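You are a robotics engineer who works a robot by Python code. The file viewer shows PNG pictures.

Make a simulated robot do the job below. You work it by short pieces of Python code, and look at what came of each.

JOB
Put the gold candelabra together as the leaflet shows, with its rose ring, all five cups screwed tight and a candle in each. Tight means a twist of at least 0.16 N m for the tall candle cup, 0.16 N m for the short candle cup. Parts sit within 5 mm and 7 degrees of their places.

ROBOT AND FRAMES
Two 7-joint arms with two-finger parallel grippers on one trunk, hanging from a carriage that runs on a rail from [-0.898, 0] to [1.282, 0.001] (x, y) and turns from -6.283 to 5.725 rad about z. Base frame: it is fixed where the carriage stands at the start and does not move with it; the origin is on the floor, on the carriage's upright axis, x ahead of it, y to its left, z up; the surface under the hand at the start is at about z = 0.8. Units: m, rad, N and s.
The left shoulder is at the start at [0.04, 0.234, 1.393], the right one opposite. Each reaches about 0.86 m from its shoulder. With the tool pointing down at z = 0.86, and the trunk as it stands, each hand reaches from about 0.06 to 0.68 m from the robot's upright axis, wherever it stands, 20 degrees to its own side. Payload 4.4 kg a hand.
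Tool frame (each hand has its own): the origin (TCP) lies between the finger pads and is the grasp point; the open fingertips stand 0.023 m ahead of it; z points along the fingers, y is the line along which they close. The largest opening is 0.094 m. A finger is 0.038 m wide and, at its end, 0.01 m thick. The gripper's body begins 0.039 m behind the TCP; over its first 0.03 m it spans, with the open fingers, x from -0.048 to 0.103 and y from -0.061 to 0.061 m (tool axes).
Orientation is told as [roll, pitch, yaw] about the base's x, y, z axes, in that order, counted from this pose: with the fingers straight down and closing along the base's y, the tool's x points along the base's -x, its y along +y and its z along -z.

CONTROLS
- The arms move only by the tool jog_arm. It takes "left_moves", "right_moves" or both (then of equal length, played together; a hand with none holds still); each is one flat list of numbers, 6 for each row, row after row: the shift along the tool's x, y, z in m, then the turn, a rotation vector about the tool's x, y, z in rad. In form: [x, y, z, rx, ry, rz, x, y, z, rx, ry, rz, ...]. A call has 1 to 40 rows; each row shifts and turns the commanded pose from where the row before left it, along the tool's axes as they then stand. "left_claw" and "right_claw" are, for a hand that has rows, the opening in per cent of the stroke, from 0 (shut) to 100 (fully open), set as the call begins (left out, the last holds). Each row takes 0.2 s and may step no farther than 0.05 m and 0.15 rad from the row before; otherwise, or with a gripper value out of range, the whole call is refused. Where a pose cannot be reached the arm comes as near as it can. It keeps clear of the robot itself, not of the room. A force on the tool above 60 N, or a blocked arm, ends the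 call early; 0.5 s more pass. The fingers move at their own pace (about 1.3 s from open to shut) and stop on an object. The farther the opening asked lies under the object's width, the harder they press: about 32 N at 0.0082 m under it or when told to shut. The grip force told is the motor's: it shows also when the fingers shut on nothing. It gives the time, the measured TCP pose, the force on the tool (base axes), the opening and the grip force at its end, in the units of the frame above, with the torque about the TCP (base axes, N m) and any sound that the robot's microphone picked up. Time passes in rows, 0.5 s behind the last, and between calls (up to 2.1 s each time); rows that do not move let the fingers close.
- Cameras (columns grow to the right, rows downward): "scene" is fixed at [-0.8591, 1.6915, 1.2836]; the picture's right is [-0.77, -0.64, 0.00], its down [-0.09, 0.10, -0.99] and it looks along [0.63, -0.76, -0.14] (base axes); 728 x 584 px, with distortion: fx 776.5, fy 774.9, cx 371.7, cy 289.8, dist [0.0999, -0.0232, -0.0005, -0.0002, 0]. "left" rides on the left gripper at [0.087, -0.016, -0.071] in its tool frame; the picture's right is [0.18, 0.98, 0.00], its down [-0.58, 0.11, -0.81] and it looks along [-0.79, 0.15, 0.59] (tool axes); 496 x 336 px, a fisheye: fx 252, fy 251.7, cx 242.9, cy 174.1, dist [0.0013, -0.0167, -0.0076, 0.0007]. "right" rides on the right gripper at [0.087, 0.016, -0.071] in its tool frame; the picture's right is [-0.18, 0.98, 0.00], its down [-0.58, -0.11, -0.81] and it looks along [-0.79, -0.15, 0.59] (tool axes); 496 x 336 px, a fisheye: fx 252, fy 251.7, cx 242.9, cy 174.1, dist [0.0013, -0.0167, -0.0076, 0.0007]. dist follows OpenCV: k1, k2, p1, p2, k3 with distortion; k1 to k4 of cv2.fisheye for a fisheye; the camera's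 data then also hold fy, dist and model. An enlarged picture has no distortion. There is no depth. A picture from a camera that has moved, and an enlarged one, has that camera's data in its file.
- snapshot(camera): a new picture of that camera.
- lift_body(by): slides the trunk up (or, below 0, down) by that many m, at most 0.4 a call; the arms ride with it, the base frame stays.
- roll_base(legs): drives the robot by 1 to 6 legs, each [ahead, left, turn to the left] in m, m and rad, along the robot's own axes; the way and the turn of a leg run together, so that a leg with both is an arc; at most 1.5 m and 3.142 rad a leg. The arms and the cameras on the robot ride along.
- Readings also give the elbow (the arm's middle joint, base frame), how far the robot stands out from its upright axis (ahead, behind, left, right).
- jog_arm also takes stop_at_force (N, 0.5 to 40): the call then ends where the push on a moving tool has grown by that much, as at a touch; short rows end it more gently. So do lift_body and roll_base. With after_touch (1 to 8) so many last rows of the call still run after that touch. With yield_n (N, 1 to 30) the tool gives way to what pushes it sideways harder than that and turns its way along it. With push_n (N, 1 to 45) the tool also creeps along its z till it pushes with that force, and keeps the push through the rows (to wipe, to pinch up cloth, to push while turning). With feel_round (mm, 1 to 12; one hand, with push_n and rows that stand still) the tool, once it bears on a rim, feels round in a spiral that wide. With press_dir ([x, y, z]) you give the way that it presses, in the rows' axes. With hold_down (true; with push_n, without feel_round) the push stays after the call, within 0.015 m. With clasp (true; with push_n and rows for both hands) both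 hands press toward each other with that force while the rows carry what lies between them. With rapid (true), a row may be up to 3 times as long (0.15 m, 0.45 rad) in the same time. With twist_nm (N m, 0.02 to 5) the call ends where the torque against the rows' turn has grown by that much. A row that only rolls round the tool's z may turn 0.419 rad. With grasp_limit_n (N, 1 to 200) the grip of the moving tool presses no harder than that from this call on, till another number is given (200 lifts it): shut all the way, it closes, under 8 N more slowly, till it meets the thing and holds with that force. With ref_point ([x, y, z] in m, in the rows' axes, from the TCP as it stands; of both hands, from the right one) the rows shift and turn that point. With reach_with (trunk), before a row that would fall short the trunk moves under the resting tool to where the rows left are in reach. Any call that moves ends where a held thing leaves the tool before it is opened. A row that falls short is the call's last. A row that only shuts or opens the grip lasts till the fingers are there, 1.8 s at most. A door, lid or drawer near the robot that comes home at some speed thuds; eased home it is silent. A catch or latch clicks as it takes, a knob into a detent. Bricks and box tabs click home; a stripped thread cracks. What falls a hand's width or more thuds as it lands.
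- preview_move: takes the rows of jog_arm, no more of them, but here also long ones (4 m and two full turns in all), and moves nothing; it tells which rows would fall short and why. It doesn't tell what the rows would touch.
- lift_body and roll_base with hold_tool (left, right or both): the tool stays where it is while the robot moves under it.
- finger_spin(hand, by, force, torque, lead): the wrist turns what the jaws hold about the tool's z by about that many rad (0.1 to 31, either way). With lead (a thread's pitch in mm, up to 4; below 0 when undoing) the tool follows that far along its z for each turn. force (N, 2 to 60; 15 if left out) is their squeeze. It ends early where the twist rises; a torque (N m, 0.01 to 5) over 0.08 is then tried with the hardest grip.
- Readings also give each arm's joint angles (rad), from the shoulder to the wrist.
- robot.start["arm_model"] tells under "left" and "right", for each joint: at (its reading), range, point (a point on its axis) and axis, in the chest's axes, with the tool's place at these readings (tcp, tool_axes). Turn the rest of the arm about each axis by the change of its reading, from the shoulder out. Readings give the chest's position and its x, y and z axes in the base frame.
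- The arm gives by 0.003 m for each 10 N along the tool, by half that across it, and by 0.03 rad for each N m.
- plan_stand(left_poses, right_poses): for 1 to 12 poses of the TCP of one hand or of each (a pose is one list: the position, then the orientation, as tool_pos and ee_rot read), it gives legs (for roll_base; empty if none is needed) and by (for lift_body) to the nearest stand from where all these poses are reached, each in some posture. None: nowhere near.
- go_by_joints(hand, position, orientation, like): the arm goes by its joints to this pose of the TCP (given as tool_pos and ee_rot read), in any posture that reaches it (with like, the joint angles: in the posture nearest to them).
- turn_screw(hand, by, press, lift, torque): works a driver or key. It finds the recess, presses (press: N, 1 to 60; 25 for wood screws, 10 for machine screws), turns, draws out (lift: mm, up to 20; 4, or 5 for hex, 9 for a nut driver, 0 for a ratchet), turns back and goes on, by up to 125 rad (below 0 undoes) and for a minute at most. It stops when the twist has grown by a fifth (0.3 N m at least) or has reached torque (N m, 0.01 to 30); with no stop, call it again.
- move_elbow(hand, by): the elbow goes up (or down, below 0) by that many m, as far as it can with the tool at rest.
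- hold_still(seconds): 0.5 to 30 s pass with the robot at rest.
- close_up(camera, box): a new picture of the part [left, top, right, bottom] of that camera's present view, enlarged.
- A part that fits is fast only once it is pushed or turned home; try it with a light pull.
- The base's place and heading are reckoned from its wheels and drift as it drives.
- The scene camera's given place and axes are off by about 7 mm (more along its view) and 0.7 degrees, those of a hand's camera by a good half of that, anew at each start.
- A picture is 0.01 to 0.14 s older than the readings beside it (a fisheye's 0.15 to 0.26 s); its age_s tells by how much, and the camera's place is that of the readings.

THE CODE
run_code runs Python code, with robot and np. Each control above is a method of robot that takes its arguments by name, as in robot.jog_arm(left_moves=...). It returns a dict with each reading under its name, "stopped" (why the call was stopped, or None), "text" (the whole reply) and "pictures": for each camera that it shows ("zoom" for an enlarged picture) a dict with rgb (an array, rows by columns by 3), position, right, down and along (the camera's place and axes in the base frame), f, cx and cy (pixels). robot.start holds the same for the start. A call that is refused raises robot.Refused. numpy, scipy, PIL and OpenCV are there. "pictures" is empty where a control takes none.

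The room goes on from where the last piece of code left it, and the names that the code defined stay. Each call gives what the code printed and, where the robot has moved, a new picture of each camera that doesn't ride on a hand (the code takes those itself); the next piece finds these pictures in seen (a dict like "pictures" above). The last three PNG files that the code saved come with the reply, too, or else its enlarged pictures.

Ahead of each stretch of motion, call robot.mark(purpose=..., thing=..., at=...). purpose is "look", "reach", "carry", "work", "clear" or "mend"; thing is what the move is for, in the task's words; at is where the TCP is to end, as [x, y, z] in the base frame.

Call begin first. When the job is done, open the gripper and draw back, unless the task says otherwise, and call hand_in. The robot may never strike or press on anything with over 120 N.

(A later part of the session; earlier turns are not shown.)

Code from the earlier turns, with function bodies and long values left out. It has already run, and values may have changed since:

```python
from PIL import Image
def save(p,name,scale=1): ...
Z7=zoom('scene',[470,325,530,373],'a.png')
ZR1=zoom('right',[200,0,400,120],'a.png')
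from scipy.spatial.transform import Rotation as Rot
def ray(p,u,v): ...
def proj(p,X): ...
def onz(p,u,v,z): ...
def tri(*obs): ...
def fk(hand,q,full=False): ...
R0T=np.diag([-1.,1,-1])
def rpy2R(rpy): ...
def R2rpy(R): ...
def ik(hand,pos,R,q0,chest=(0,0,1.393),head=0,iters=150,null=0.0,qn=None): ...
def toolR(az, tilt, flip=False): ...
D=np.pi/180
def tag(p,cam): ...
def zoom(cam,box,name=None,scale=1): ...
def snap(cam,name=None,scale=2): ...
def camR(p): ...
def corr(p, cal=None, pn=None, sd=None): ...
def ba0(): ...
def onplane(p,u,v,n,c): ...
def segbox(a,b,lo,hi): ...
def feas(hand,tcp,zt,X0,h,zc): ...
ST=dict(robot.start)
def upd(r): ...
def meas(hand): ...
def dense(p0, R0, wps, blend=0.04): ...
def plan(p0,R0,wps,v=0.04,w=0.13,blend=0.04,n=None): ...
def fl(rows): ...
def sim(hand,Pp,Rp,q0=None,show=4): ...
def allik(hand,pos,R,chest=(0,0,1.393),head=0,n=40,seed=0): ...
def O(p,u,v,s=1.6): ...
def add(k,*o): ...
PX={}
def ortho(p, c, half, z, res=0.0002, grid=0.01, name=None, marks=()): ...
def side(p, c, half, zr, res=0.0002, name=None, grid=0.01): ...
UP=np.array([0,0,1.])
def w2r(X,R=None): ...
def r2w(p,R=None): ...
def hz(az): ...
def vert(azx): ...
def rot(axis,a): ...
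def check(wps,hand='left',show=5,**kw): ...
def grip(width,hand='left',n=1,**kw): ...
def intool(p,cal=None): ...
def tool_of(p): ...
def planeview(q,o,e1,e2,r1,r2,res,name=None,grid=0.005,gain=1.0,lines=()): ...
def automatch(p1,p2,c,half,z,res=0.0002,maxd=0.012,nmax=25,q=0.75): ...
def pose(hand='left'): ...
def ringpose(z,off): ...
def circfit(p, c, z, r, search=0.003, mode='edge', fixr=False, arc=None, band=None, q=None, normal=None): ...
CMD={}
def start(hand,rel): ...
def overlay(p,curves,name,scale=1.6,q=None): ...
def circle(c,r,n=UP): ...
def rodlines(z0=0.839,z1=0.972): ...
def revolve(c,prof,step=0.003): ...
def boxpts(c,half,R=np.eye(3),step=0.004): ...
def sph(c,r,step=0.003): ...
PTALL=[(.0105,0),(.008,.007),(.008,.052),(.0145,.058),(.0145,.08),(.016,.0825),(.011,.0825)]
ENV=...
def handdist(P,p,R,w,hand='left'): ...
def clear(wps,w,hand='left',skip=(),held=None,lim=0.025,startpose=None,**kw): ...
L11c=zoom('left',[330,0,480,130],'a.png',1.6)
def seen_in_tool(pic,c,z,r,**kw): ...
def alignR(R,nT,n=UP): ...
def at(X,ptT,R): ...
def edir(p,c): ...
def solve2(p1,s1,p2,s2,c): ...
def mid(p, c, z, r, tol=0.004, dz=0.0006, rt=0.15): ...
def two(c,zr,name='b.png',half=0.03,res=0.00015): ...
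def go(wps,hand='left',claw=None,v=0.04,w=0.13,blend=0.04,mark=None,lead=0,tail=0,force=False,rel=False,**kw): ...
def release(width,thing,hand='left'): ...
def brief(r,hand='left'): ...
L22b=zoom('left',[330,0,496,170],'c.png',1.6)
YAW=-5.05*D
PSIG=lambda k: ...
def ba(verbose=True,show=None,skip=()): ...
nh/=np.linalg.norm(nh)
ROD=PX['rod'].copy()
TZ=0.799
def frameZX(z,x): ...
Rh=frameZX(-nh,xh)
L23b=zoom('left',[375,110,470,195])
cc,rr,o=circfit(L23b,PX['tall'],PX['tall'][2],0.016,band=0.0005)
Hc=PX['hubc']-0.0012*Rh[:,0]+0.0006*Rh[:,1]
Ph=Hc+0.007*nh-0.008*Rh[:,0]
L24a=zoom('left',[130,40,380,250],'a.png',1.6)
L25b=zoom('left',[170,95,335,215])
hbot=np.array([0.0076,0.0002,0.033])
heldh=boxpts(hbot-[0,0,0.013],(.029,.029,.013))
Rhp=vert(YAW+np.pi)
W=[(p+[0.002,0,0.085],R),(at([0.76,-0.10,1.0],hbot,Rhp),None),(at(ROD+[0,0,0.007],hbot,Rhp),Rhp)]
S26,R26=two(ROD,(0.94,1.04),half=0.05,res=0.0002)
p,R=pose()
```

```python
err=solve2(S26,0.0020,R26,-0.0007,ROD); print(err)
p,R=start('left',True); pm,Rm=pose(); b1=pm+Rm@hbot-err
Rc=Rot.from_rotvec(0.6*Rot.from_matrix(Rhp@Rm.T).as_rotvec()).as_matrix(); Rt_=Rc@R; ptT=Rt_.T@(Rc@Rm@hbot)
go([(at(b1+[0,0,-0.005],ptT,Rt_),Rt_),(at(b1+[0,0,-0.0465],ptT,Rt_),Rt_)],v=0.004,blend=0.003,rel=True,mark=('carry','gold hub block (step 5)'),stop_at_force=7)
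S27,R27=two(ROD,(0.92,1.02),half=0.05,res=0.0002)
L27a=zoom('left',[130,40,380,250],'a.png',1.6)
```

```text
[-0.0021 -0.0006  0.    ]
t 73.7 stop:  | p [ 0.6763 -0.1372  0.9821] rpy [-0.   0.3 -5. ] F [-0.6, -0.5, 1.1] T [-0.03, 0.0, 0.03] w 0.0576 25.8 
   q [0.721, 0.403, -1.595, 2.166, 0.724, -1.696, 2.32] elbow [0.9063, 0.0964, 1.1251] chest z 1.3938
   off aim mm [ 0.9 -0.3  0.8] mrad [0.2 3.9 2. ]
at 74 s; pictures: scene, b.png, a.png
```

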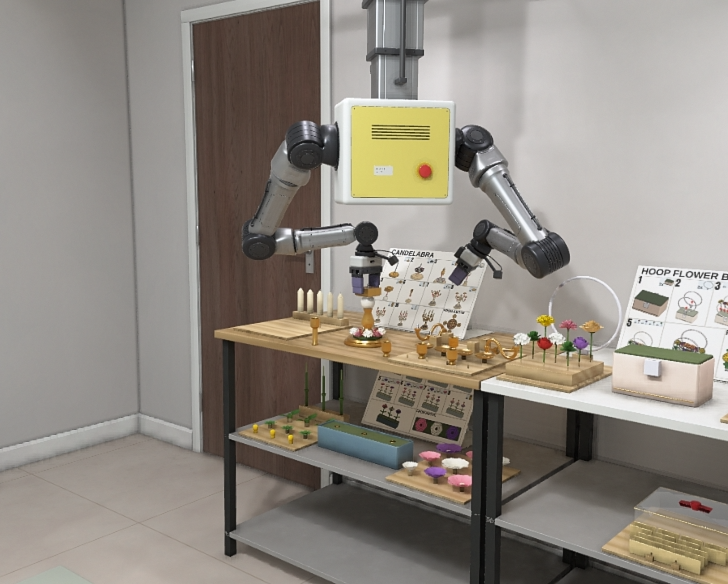

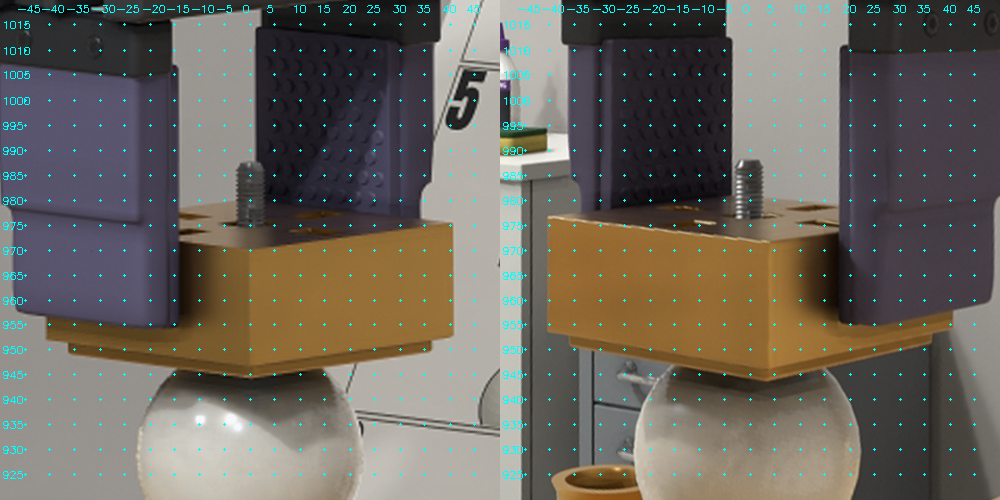

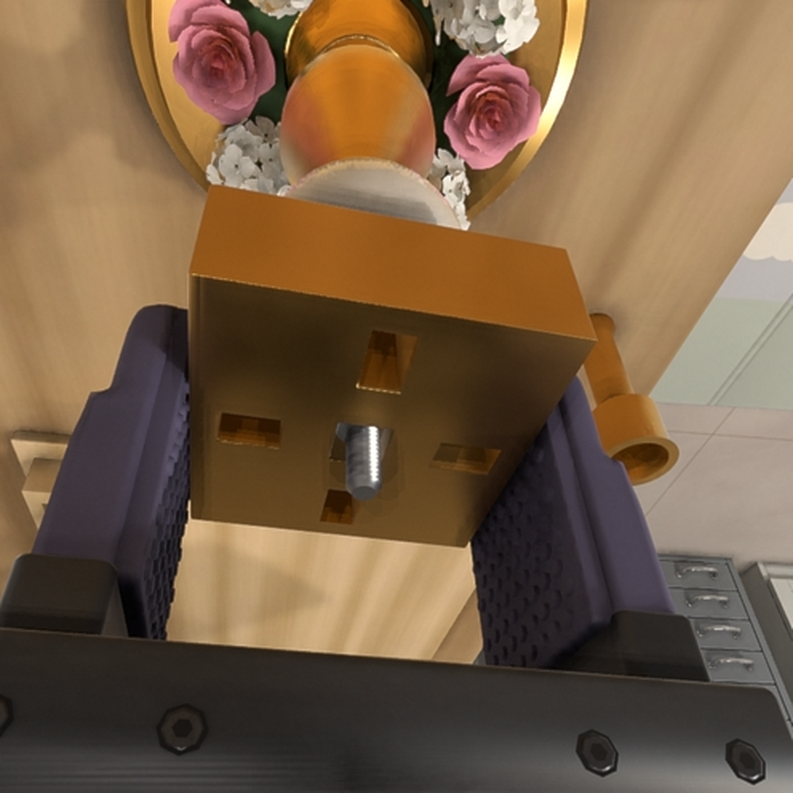

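```python
release(0.068,'gold hub block (step 5)')
L28a=zoom('left',[170,95,335,215])
HUBTOP=0.9755; ENV['hub']=boxpts(np.r_[ROD[:2],HUBTOP-0.013],(.029,.029,.013),rot(UP,YAW))
p,R=pose(); T0=np.array([0.7728,-0.0085,0.8818]); Rt_=vert(175*D); Pt=T0+[0,0,-0.007]
W=[(p+[0,0,0.05],R),((0.765,-0.02,1.0),Rt_),(Pt+[0,0,0.042],Rt_)]
clear(W,0.068,blend=0.04)
go(W,v=0.03,blend=0.04,tail=2,mark=('reach','tall candle cup'))
L29a=zoom('left',[190,20,330,160],'a.png',1.6)
cc,rr,ct,o=seen_in_tool(L29a,T0,T0[2],0.016,band=0.0005); print(cc,rr,ct); add('tall',o)
cc2,rr2,ct2,o=seen_in_tool(L29a,T0,T0[2],0.0122,band=0.001); print(cc2,rr2,ct2)
overlay(L29a,[circle(cc,rr),circle(cc2,rr2),(circle(np.r_[cc[:2],TZ+0.001],0.0105),1)],'a.png')
```

```text
t 74.4 stop:  | p [ 0.6755 -0.1373  0.9804] rpy [-0.   0.3 -5. ] F [1.0, -0.2, 0.2] T [0.02, 0.0, -0.01] w 0.0677 0.1 
   q [0.721, 0.403, -1.595, 2.164, 0.723, -1.695, 2.318] elbow [0.9038, 0.099, 1.124] chest z 1.3937
    {'left_mean force': [-0.02, 0.17, 1.2]}
clear(mm) of 37: {'hub': (4.6, 'f+', 0), 'rod': (13.9, 'f-', 11), 'tall': (21.3, 'f-', 36), 'ball': (21.9, 'f+', 0)}
t 77.1 stop:  | p [ 0.7745 -0.0085  0.9179] rpy [-0.2  0.  -5.1] F [0.3, -0.4, 0.0] T [0.01, 0.03, 0.02] w 0.0677 0.1 
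   q [0.632, 0.862, -1.639, 2.201, 0.593, -1.349, 2.084] elbow [0.9386, 0.2602, 1.1752] chest z 1.3929
    {'left_mean force': [-0.14, 0.02, -0.13]}
   off aim mm [ 1.7 -0.   1.1] mrad [-3.   1.  -1.1]
[ 0.7737 -0.0088  0.8818] 0.016 [ 0.0008 -0.0002  0.0361]
[ 0.7738 -0.0088  0.8818] 0.0122 [ 0.0007 -0.0002  0.0361]
at 77 s; pictures: scene, a.png
```

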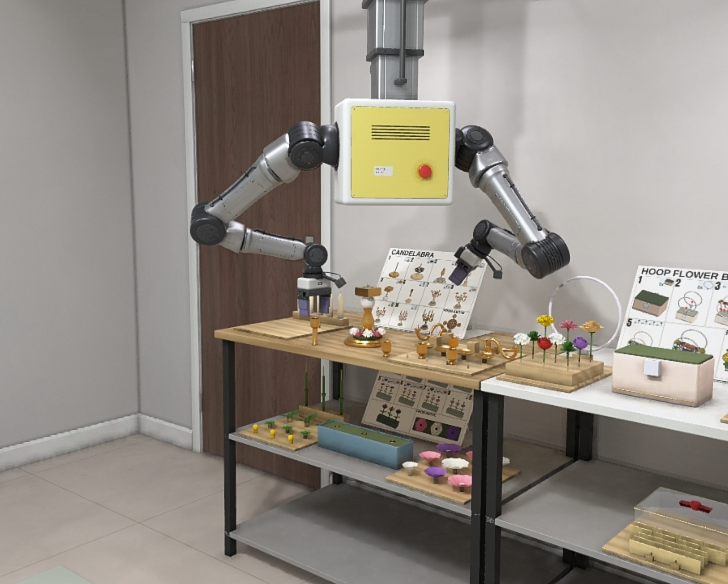

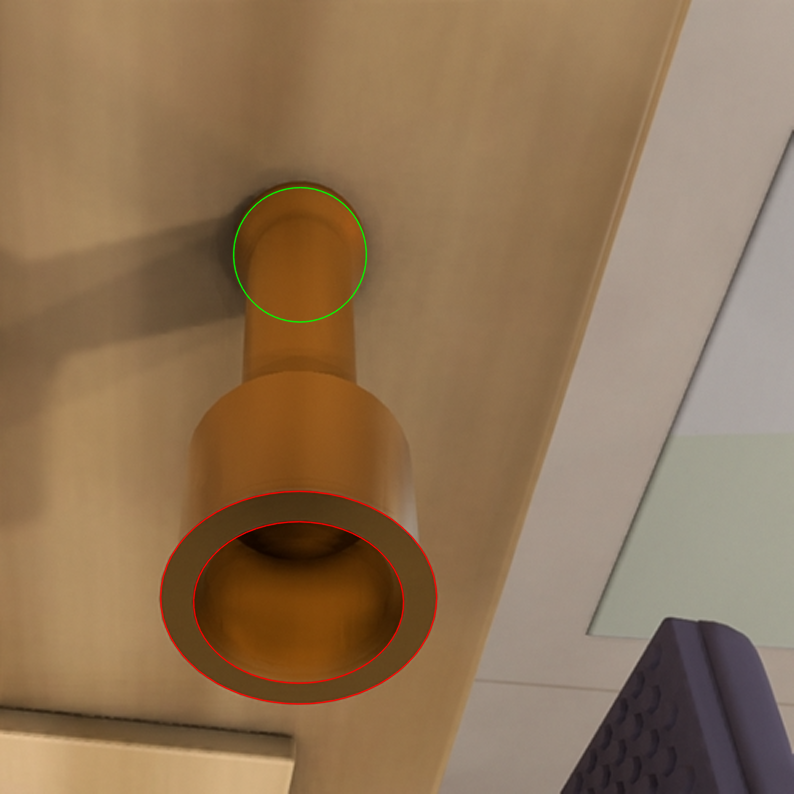

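```python
def circ_tool(pic,c0,r,n=(0,0,-1.),search=0.002,**kw):
    # centre (tool frame) of a circle of known radius, depth from its size
    q=intool(pic); cc,rr,_=circfit(pic,c0,c0[2],r,q=q,normal=n,band=r*0.04,search=search,**kw)
    cc,rr,_=circfit(pic,cc,cc[2],rr,q=q,normal=n,band=r*0.005,search=0.0002,**kw)
    return q['position']+(cc-q['position'])*r/rr
T1=cc.copy()
go([(T1+[0,0,0.02],Rt_),(T1+[0,0,-0.007],Rt_)],v=0.012,blend=0.005,rel=True,claw=0.044,tail=2,mark=('reach','tall candle cup'))
L30a=zoom('left',[180,110,320,250],'a.png',1.6)
print(circ_tool(L30a,np.array([0,0,-0.007]),0.016),circ_tool(L30a,np.array([0,0,-0.007]),0.0122))
```

```text
t 78.8 stop:  | p [ 0.7723 -0.0083  0.8739] rpy [-0.1 -0.2 -5. ] F [-0.4, -0.4, -0.2] T [0.0, 0.01, 0.03] w 0.0437 0.1 
   q [0.597, 0.817, -1.674, 2.075, 0.546, -1.265, 2.075] elbow [0.9281, 0.2533, 1.1614] chest z 1.3926
    {'left_mean force': [0.49, -0.14, 0.03]}
   off aim mm [-1.4  0.5 -0.9] mrad [-1.4 -3.1 -0.8]
[-0.0011 -0.0001 -0.0081] [-0.0016  0.0001 -0.0078]
at 79 s; pictures: scene, a.png
```

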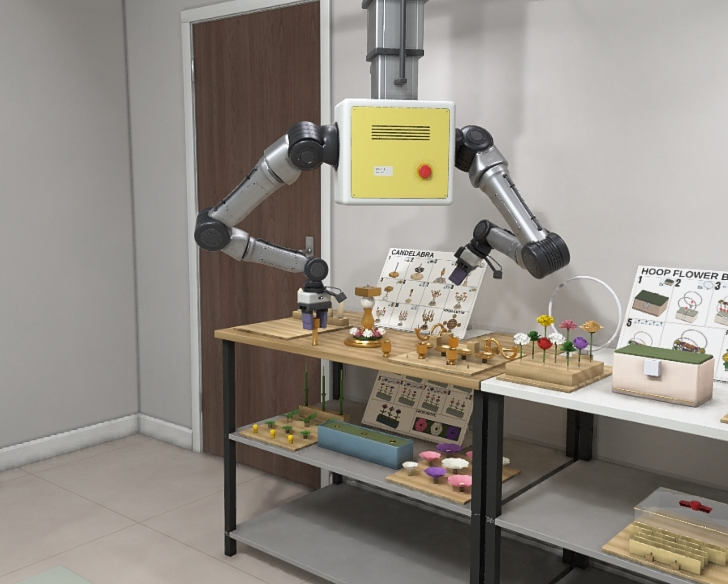

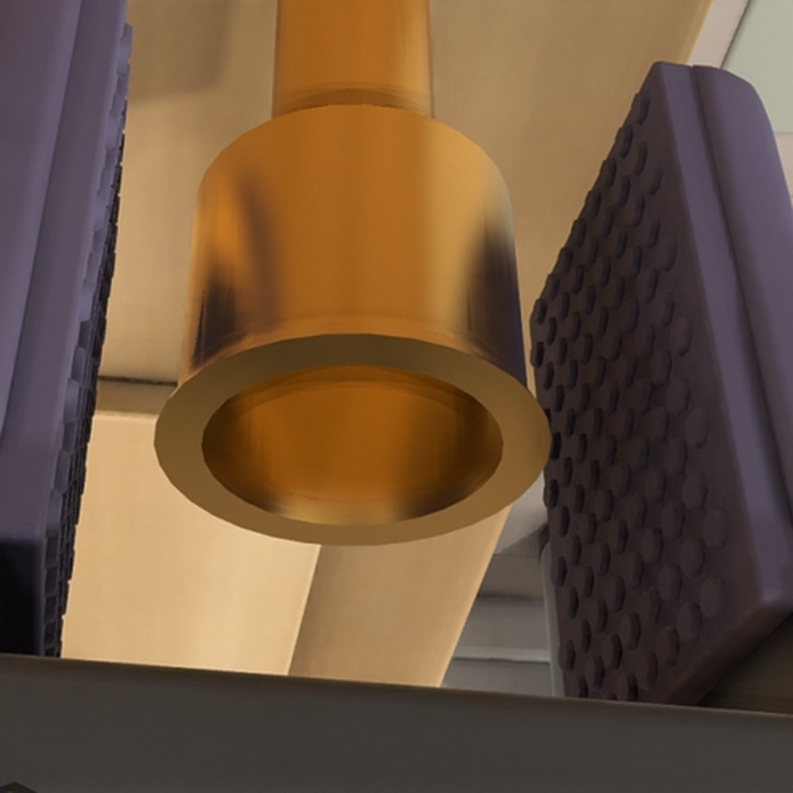

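```python
def nudge(dT,hand='left',tail=2,**kw):
    r=upd(robot.jog_arm(**{hand+'_moves':[float(a) for a in dT]+[0.]*3+[0.]*6*tail},**kw))
    if CMD.get(hand) is not None: CMD[hand]=(CMD[hand][0]+CMD[hand][1]@np.array(dT),CMD[hand][1])
    brief(r,hand); return r
nudge([-0.0012,0,0])
L31a=zoom('left',[180,110,320,250]); c=circ_tool(L31a,np.array([0,0,-0.008]),0.016); print(c)
if abs(c[0])<0.0007:
    grip(0,grasp_limit_n=25,n=2)
    L32a=zoom('left',[180,110,320,250],'a.png',1.6); L32b=zoom('left',[170,20,330,230]); c=circ_tool(L32a,np.array([0,0,-0.008]),0.016); print(c)
    zt=np.array([0,0,1.]); overlay(L32b,[circle(c,0.016,zt),(circle(c+0.0825*zt,0.0105,zt),1),(circle(c+0.0245*zt,0.0145,zt),1)],'b.png',q=intool(L32b))
```

```text
t 79.5 stop:  | p [ 0.7742 -0.0086  0.8746] rpy [-0.  -0.2 -5. ] F [-0.3, 0.1, 1.0] T [-0.01, -0.02, -0.02] w 0.0437 0.1 
   q [0.599, 0.819, -1.672, 2.073, 0.548, -1.264, 2.072] elbow [0.9274, 0.251, 1.1591] chest z 1.3926
    {'left_mean force': [0.03, -0.17, 0.05]}
[ 0.0003  0.     -0.0079]
t 80.9 stop:  | p [ 0.7742 -0.0086  0.8746] rpy [-0.  -0.2 -5. ] F [0.2, -0.2, 0.7] T [0.0, 0.0, 0.01] w 0.0298 24.5 
   q [0.599, 0.819, -1.672, 2.073, 0.548, -1.264, 2.072] elbow [0.9274, 0.251, 1.1591] chest z 1.3926
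    {'left_mean force': [-0.22, -0.07, 0.16]}
[ 0.0003  0.0002 -0.0078]
at 81 s; pictures: scene, a.png, b.png
```

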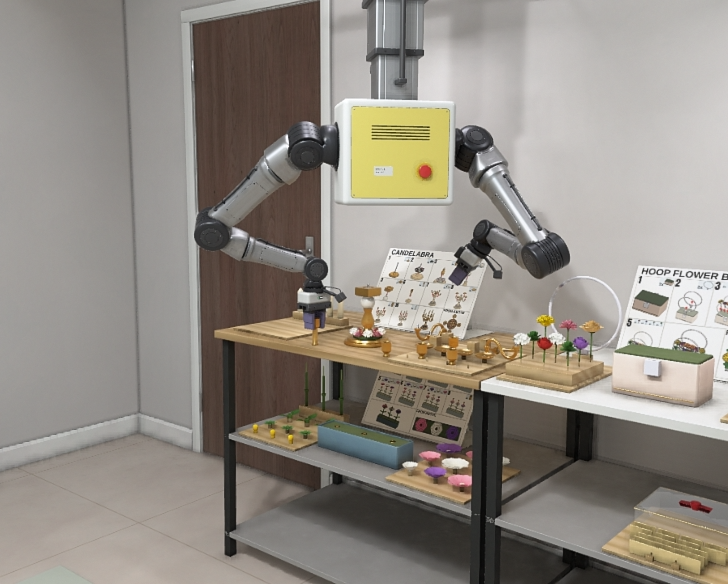

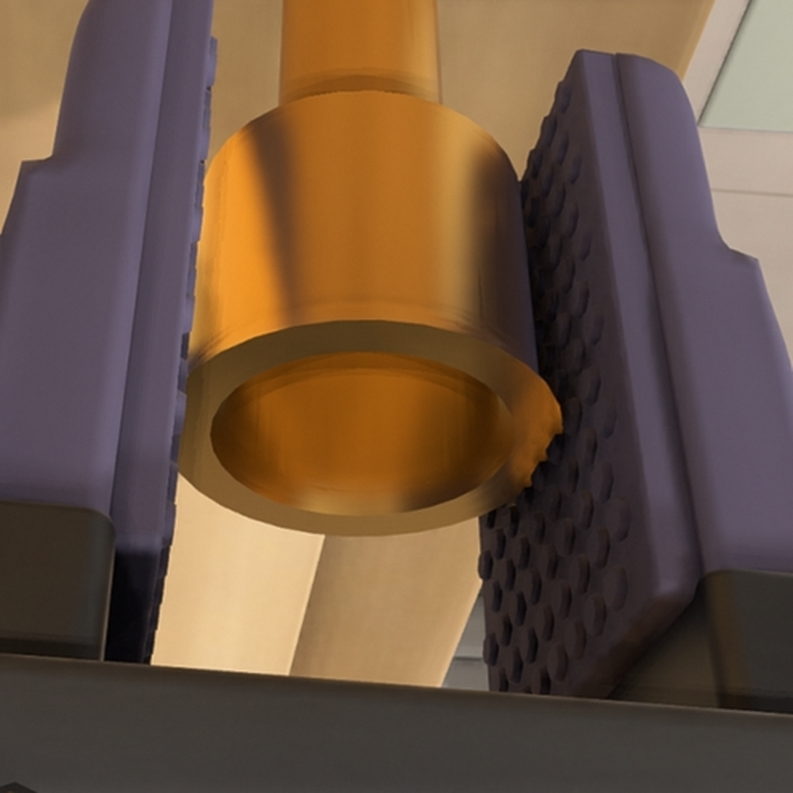

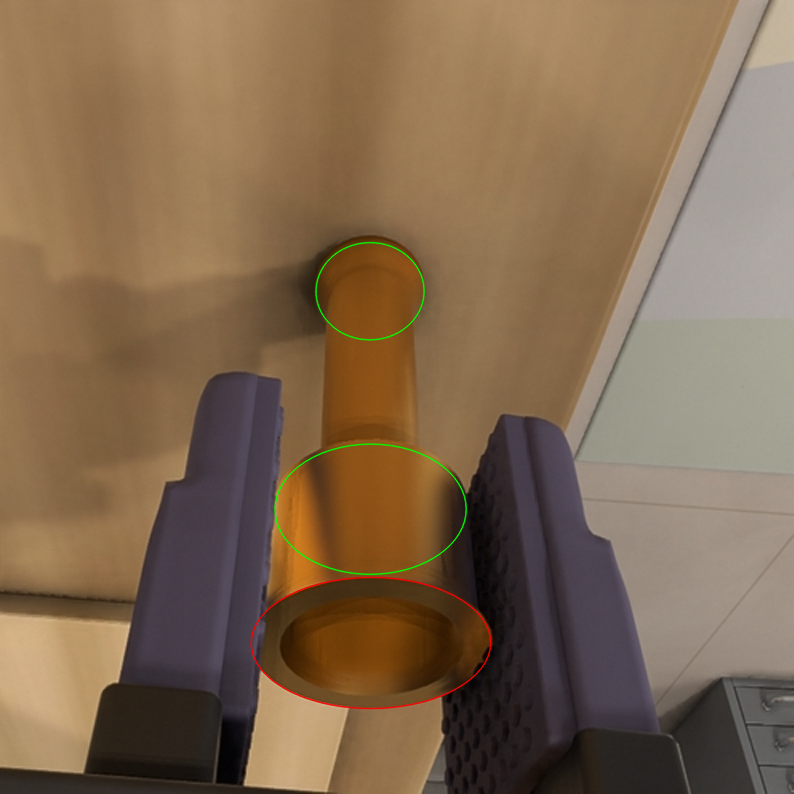

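```python
tbot=np.array([0.0003,0.0002,0.0755]); ENV.pop('tall'); heldt=revolve(np.zeros(3),PTALL)@R0T+tbot
p,R=pose()
W=[(p+[0,0,0.10],Rt_),(at([0.735,-0.055,1.003],tbot,Rt_),Rt_),(at(ROD+[0.0003,0,0.006],tbot,Rt_),Rt_)]
clear(W,0.03,held=heldt,blend=0.05)
go(W,v=0.03,blend=0.05,tail=2,mark=('carry','tall candle cup'))
S33,R33=two(ROD,(0.965,1.055),half=0.025,res=0.000125)
for P_ in (S33,R33): print(mid(P_,ROD,0.982,0.0027),mid(P_,ROD,0.9955,0.0105),mid(P_,ROD,1.005,0.008),mid(P_,ROD,1.02,0.008),mid(P_,ROD,1.035,0.008))
L33=zoom('left',[210,30,300,120],'a.png',1.6)
```

```text
clear(mm) of 43: {'held/rod': (7.1, '', 40), 'held/hub': (18.1, '', 42)}
t 84.0 stop:  | p [ 0.6665 -0.1379  1.0681] rpy [ 0.  -0.3 -5. ] F [-0.1, 0.8, -0.7] T [0.0, -0.03, -0.01] w 0.0298 24.8 
   q [0.883, 0.342, -1.569, 2.335, 0.927, -1.838, 2.508] elbow [0.9237, 0.0512, 1.1614] chest z 1.3938
    {'left_mean force': [0.01, 0.19, -0.78]}
   off aim mm [-0.9 -1.5 -1. ] mrad [-0.2 -4.5  0.4]
(np.float64(5e-05), np.float64(0.00267)) (np.float64(0.0018), np.float64(0.01038)) (np.float64(0.00172), np.float64(0.00785)) (np.float64(0.00112), np.float64(0.00725)) (np.float64(0.00167), np.float64(0.0077))
(np.float64(-0.0003), np.float64(0.00262)) (np.float64(-0.00088), np.float64(0.01045)) (np.float64(-0.0009), np.float64(0.00797)) (np.float64(-0.00095), np.float64(0.00797)) (np.float64(-0.00095), np.float64(0.00797))
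at 84 s; pictures: scene, b.png, a.png
```

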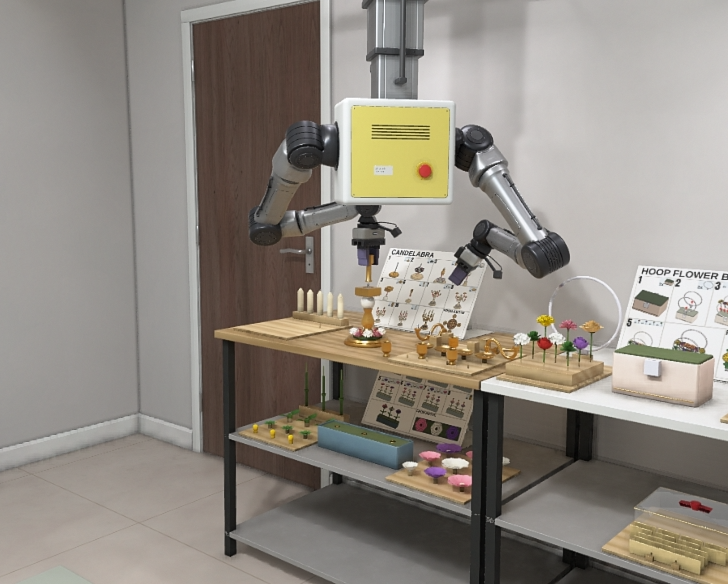

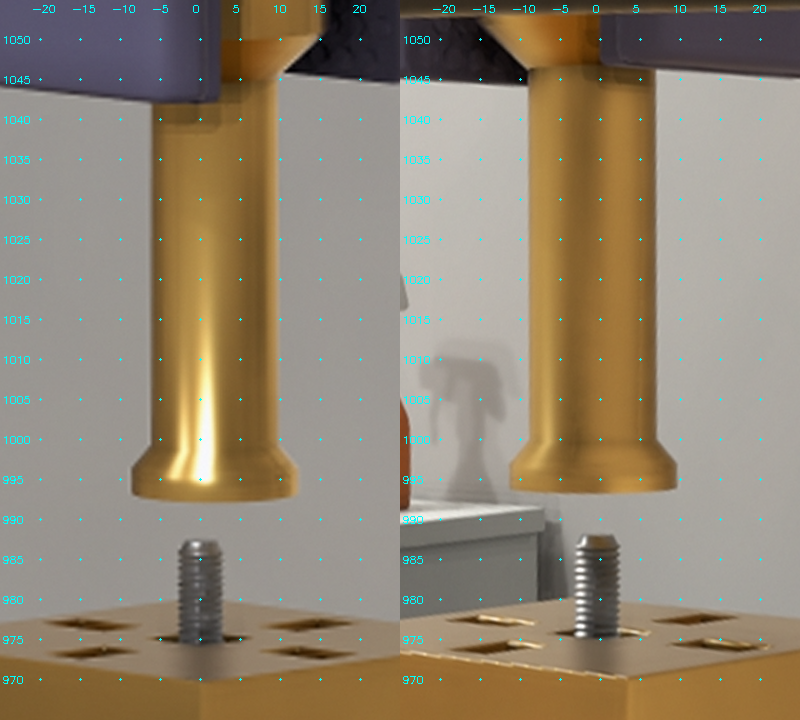

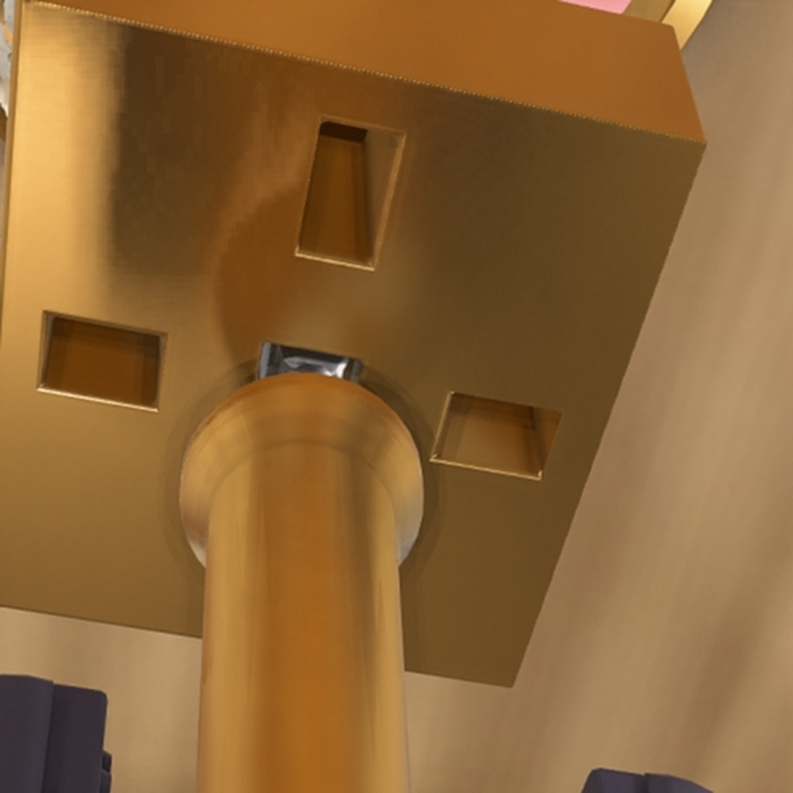

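```python
err=solve2(S33,0.00168,R33,-0.0006,ROD); print(err)
p,R=start('left',True); pz=p[2]
go([(p-err+[0,0,-0.002],R),(p-err+[0,0,-0.018],R)],v=0.002,blend=0.001,rel=True,mark=('carry','tall candle cup'),stop_at_force=4)
S34,R34=two(ROD,(0.965,1.055),half=0.025,res=0.000125)
for P_ in (S34,R34): print(mid(P_,ROD,0.978,0.0027),mid(P_,ROD,1.0,0.008),mid(P_,ROD,1.015,0.008),mid(P_,ROD,1.028,0.008))
```

```text
[-0.0018 -0.0005  0.    ]
t 86.8 stop: stopped in row 11 (left hand): the force on the tool changed by as much as was asked; the commanded pose now lies on the row's line, as far along as the tool got | p [ 0.6695 -0.1363  1.0529] rpy [ 0.  -0.3 -5.1] F [0.1, -0.7, 1.4] T [0.04, -0.03, 0.0] w 0.0298 24.5 
   q [0.866, 0.358, -1.59, 2.311, 0.89, -1.808, 2.482] elbow [0.9258, 0.0582, 1.16] chest z 1.3938
   off aim mm [1.3 1.1 2.8] mrad [ 0.4 -2.9 -2.2]
(np.float64(-0.00303), np.float64(0.00309)) (np.float64(0.0001), np.float64(0.00787)) (np.float64(-0.0), np.float64(0.00787)) (np.float64(0.00102), np.float64(0.0068))
(np.float64(-0.0004), np.float64(0.00262)) (np.float64(-0.0002), np.float64(0.00792)) (np.float64(-0.00023), np.float64(0.0079)) (np.float64(-0.00023), np.float64(0.00795))
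at 87 s; pictures: scene, b.png
```

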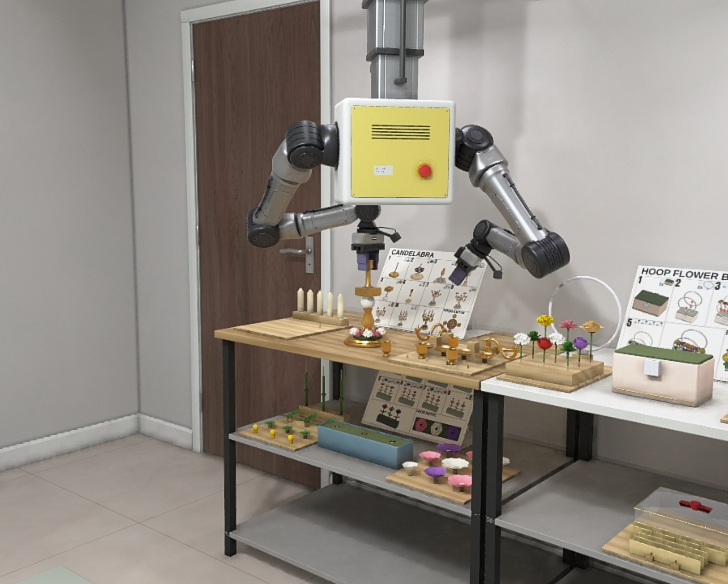

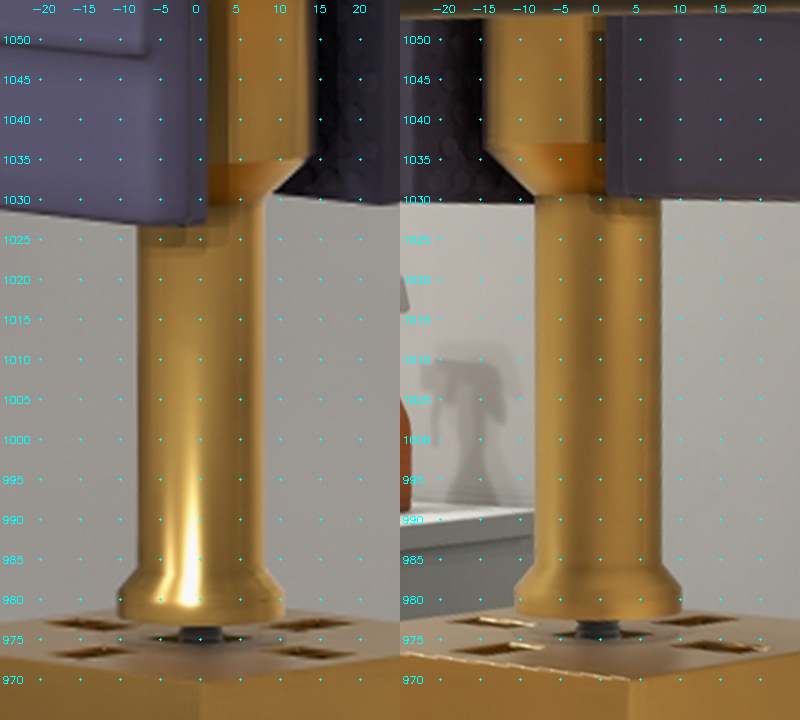

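```python
robot.mark(purpose='work',thing='tall candle cup',at=[float(a) for a in np.array(ST['left_tool_pos'])-[0,0,0.002]])
r=upd(robot.finger_spin(hand='left',by=18,force=15,torque=0.25,lead=1.0)); CMD['left']=None
print(r['text'])
S35,R35=two(ROD,(0.94,1.06),half=0.045,res=0.0002)
S35b=zoom('scene',[335,300,400,352],'a.png')
```

```text
time: 147.6
left_tool_pos: [0.6659, -0.1352, 1.0498]
left_ee_rot: [0.0, -0.004, -2.385]
left_ft_force: [0.3, 0.2, -0.5]
left_mean force: [-0.13, 0.11, 0.02]
left_torque: [-0.03, 0.0, 0.0]
left_gripper_width: 0.0468
left_gripper_force: 0.1
left_joint angles: [1.161, 0.311, -1.869, 2.309, 0.997, -1.539, 0.374]
left_elbow: [0.9571, 0.0115, 1.238]
right_tool_pos: [0.4692, -0.3406, 1.0095]
right_ee_rot: [0.004, -0.606, 0.352]
right_ft_force: [-0.1, 0.5, -0.4]
right_mean force: [-0.11, -0.09, 0.04]
right_torque: [0.0, 0.03, 0.0]
right_gripper_width: 0.0147
right_gripper_force: 0.0
right_joint angles: [-0.67, 0.4, 0.204, 2.44, 0.908, -1.37, -0.862]
right_elbow: [0.1038, -0.2036, 1.1066]
trunk travel left (down, up): [-0.531, 0.239]
robot x, y, heading: [0.4663, -0.0016, -0.691]
stands out: [0.455, 0.216, 0.397, 0.457]
chest position: [0.4669, 0.0006, 1.3925]
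chest axes: [[0.7706, -0.6374, 0.0], [0.6374, 0.7706, 0.0], [0.0, 0.0, 1.0]]
fingers rolled: 17.994
strokes: 7
at 148 s; pictures: scene, b.png, a.png
```

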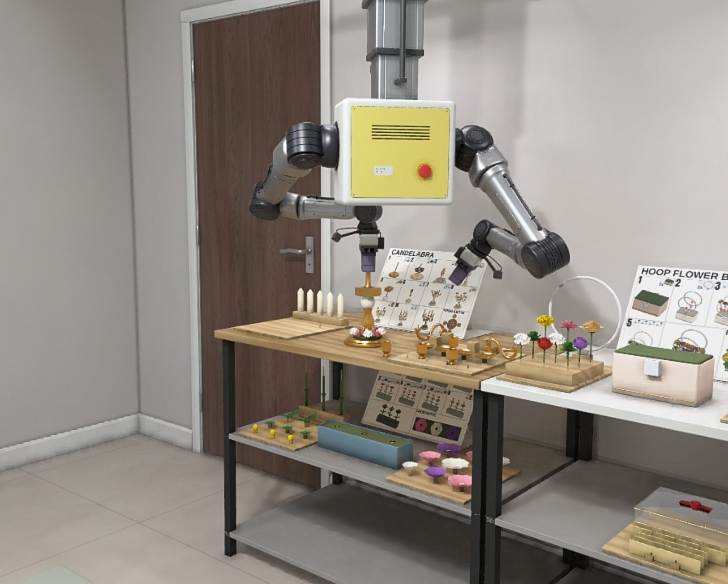

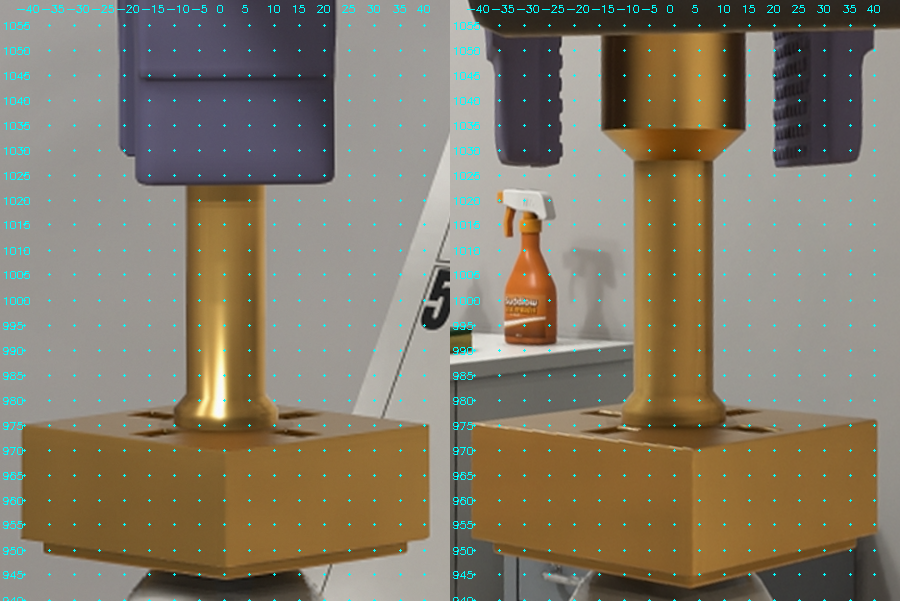

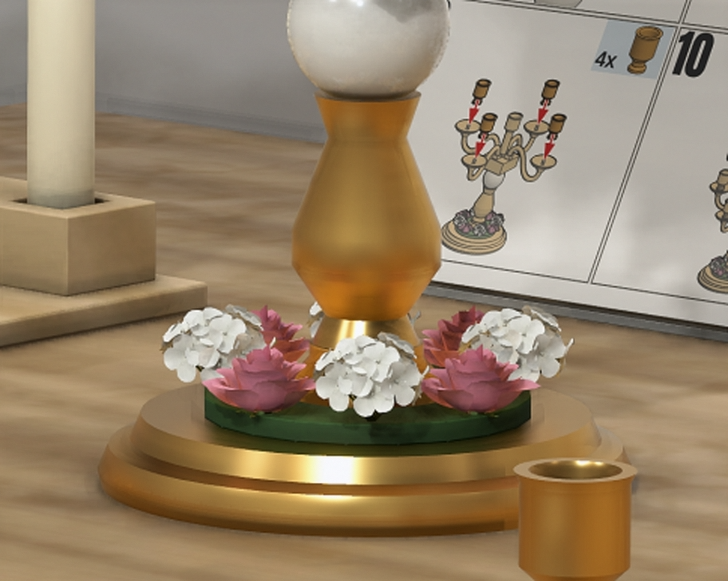

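```python
robot.mark(purpose='work',thing='tall candle cup',at=[float(a) for a in np.array(ST['left_tool_pos'])-[0,0,0.0005]])
r=upd(robot.finger_spin(hand='left',by=7,force=15,torque=0.25,lead=1.0)); CMD['left']=None
brief(r); print(r['text'][r['text'].find('chest axes'):]); print(r['stopped'])
S36,R36=two(ROD,(0.94,1.06),half=0.045,res=0.0002)
S36b=zoom('scene',[335,300,400,352],'a.png')
```

```text
t 182.0 stop: the twist at the wrist rose to the torque asked for | p [ 0.6657 -0.1355  1.0498] rpy [  -0.1   -0.1 -179.6] F [-0.4, 0.5, -0.3] T [-0.01, 0.01, -0.02] w 0.0456 0.0 
   q [1.283, 0.264, -1.983, 2.306, 1.033, -1.417, -0.298] elbow [0.9601, -0.0141, 1.2761] chest z 1.3925
    {'left_mean force': [0.15, -0.23, 0.09], 'fingers rolled': 3.822, 'strokes': 5}
chest axes: [[0.7706, -0.6374, 0.0], [0.6374, 0.7706, 0.0], [0.0, 0.0, 1.0]]
fingers rolled: 3.822
strokes: 5
stopped: the twist at the wrist rose to the torque asked for
the twist at the wrist rose to the torque asked for
at 182 s; pictures: scene, b.png, a.png
```

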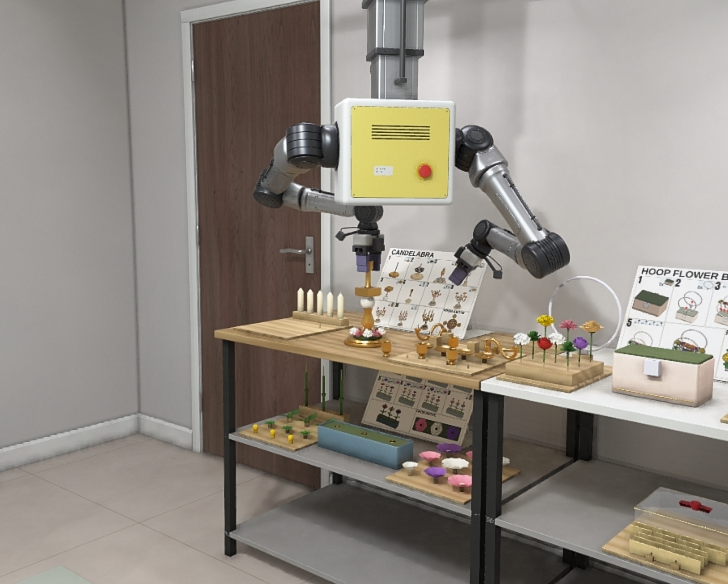

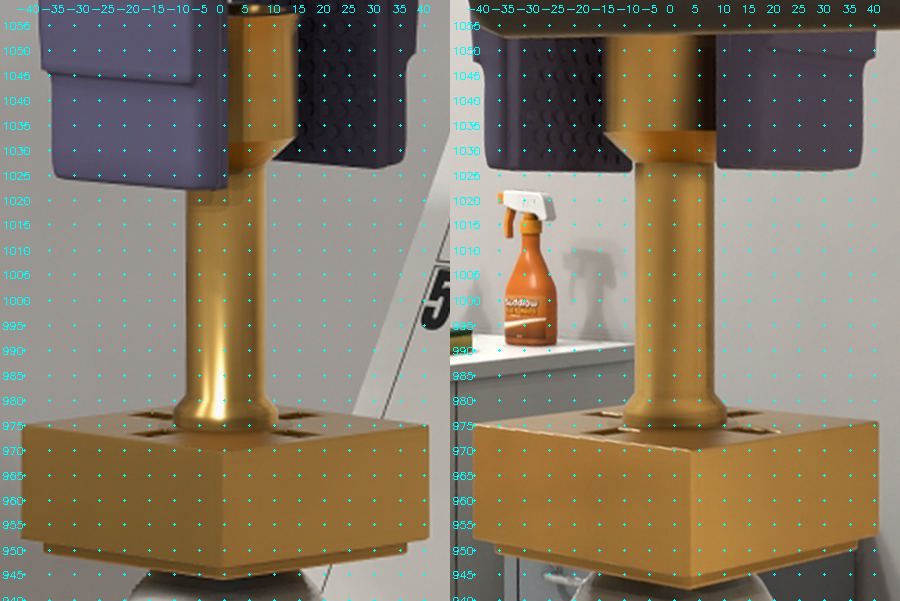

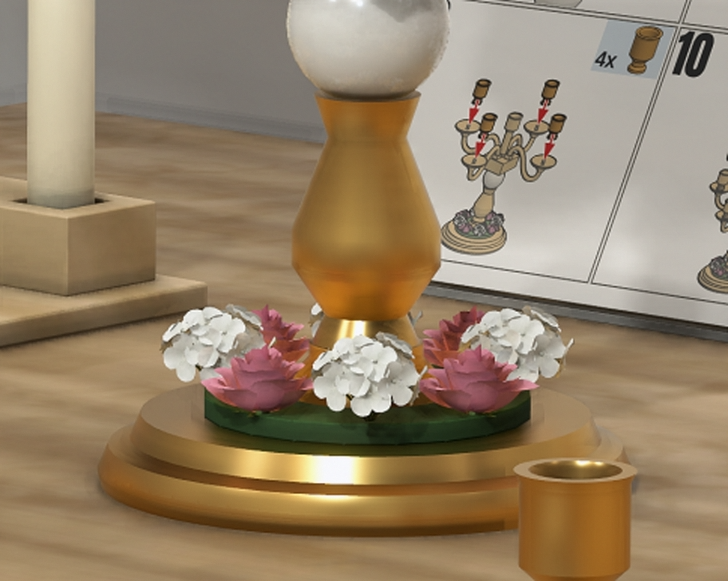

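```python
L37=snap('left','l.png'); L37a=zoom('left',[290,60,440,200],'a.png',1.6)
R37=zoom('right',[180,0,420,30],'b.png',1.6)
```

```text
at 182 s; pictures: l.png, a.png, b.png
```

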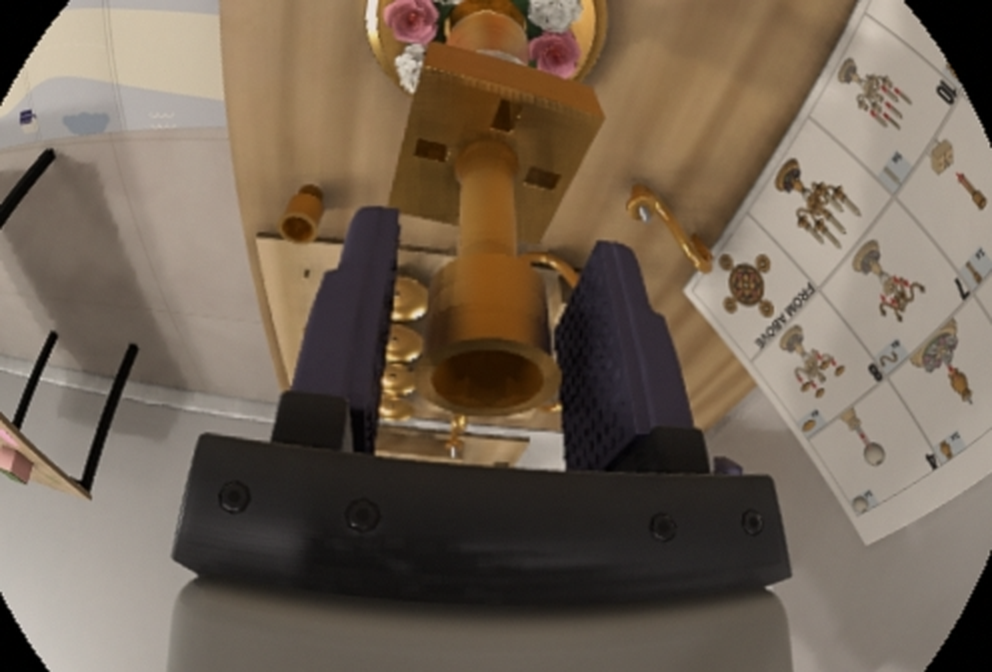

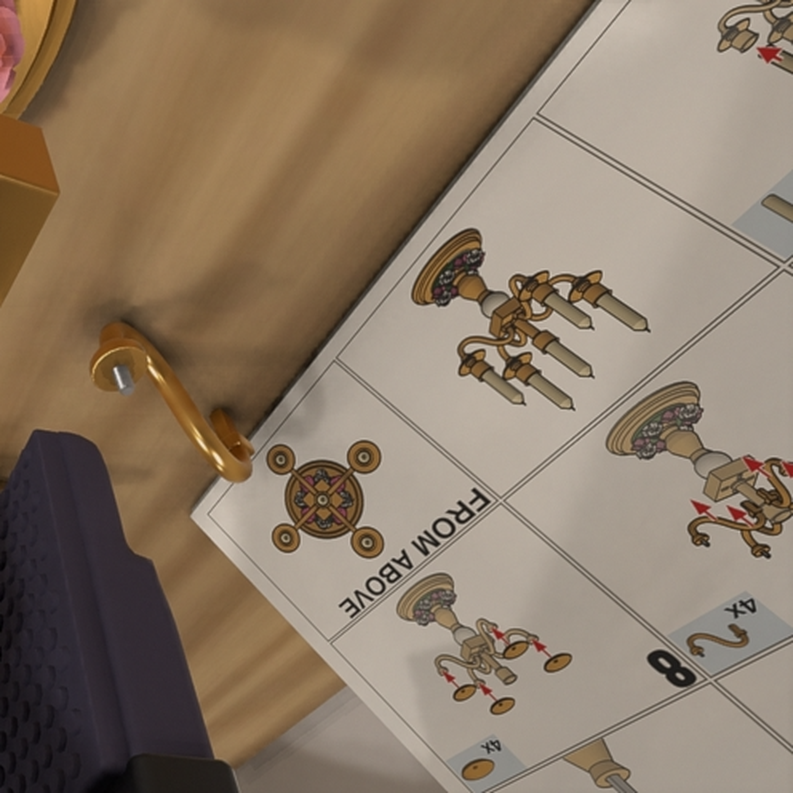

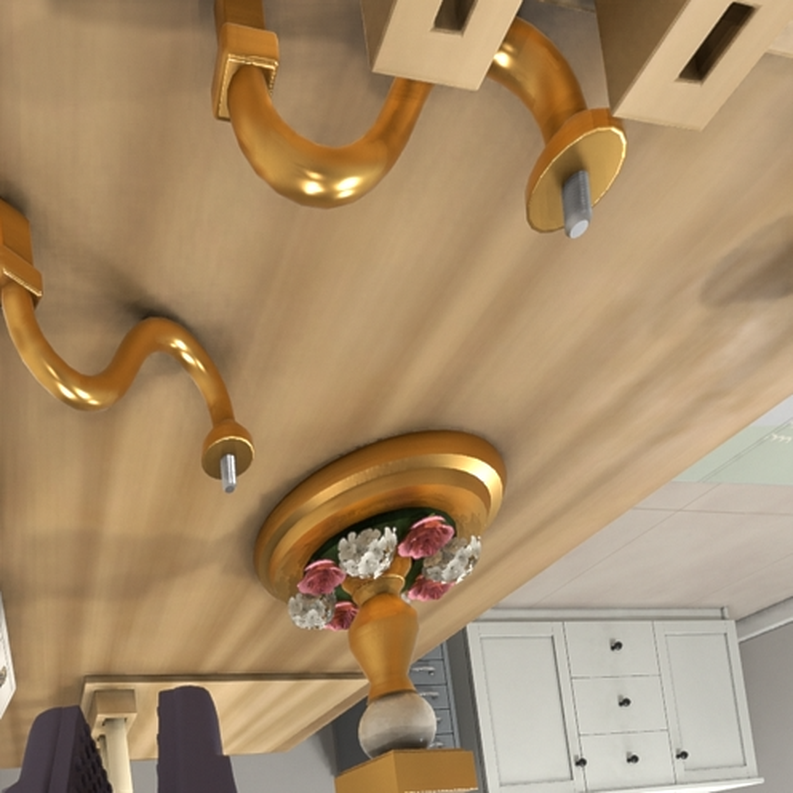

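```python
add('studA',O(L37a,125,390),O(R37,229,489)); add('studB',O(R37,577,229)); add('rod',*[]) 
ba(verbose=False,show=['studA','studB','studC','rod'])
def tri2(*o): return tri(*[(corr(a[0]),a[1],a[2]) for a in o])
print('collarA',tri2(O(R37,15,275),O(L37a,236,443),(ZR1,71,314),O(L11c,197,288)))
print('collarB',tri2(O(R37,247,75),(ZR1,140,222),O(L11c,297,357),O(L22b,130,472)))
print('collarC',tri2((Z7,210,257),O(L22b,410,523),O(L11c,586,425)))
print('studC',tri2((Z7,558,205),O(L22b,554,456),O(L11c,748,344)))
print('collarD',tri2(O(L22b,339,394),O(L11c,490,296)), onz(corr(L22b),*O(L22b,339,394)[1:],0.812),onz(corr(L22b),*O(L22b,309,399)[1:],0.812),onz(corr(Z7),330,308,0.8185))
SC=zoom('scene',[480,330,526,367],'a.png')
i1=ortho(L22b,(0.26,-0.26),0.09,0.813,res=0.0003); i2=ortho(L11c,(0.26,-0.26),0.09,0.813,res=0.0003); Image.fromarray(np.hstack([i1,i2])).save('b.png')
```

```text
rms 0.69 bad []
studA [ 0.5707 -0.2679  0.8535] [0.8 0.8 0.5]
studB [ 0.4744 -0.2002  0.8535] [0.7 0.7 0.5]
rod [ 0.6668 -0.1361  0.9879] [0.8 0.8 0.5]
studC [ 0.1785 -0.1932  0.8631] [5.3 1.3 1.7]
collarA (array([ 0.5286, -0.3489,  0.8222]), array([0.0012, 0.0023, 0.0006, 0.0014]))
collarB (array([ 0.4757, -0.2918,  0.8262]), array([0.0012, 0.0017, 0.0019, 0.002 ]))
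collarC (array([ 0.2711, -0.1922,  0.8345]), array([0.0017, 0.0017, 0.0015]))
studC (array([ 0.1783, -0.1931,  0.8622]), array([0.0015, 0.0007, 0.0008]))
collarD (array([ 0.2516, -0.3168,  0.8117]), array([0.0008, 0.0008])) [ 0.2519 -0.3175  0.812 ] [ 0.2828 -0.3202  0.812 ] [ 0.2613 -0.2333  0.8185]
at 182 s; pictures: a.png, b.png
```

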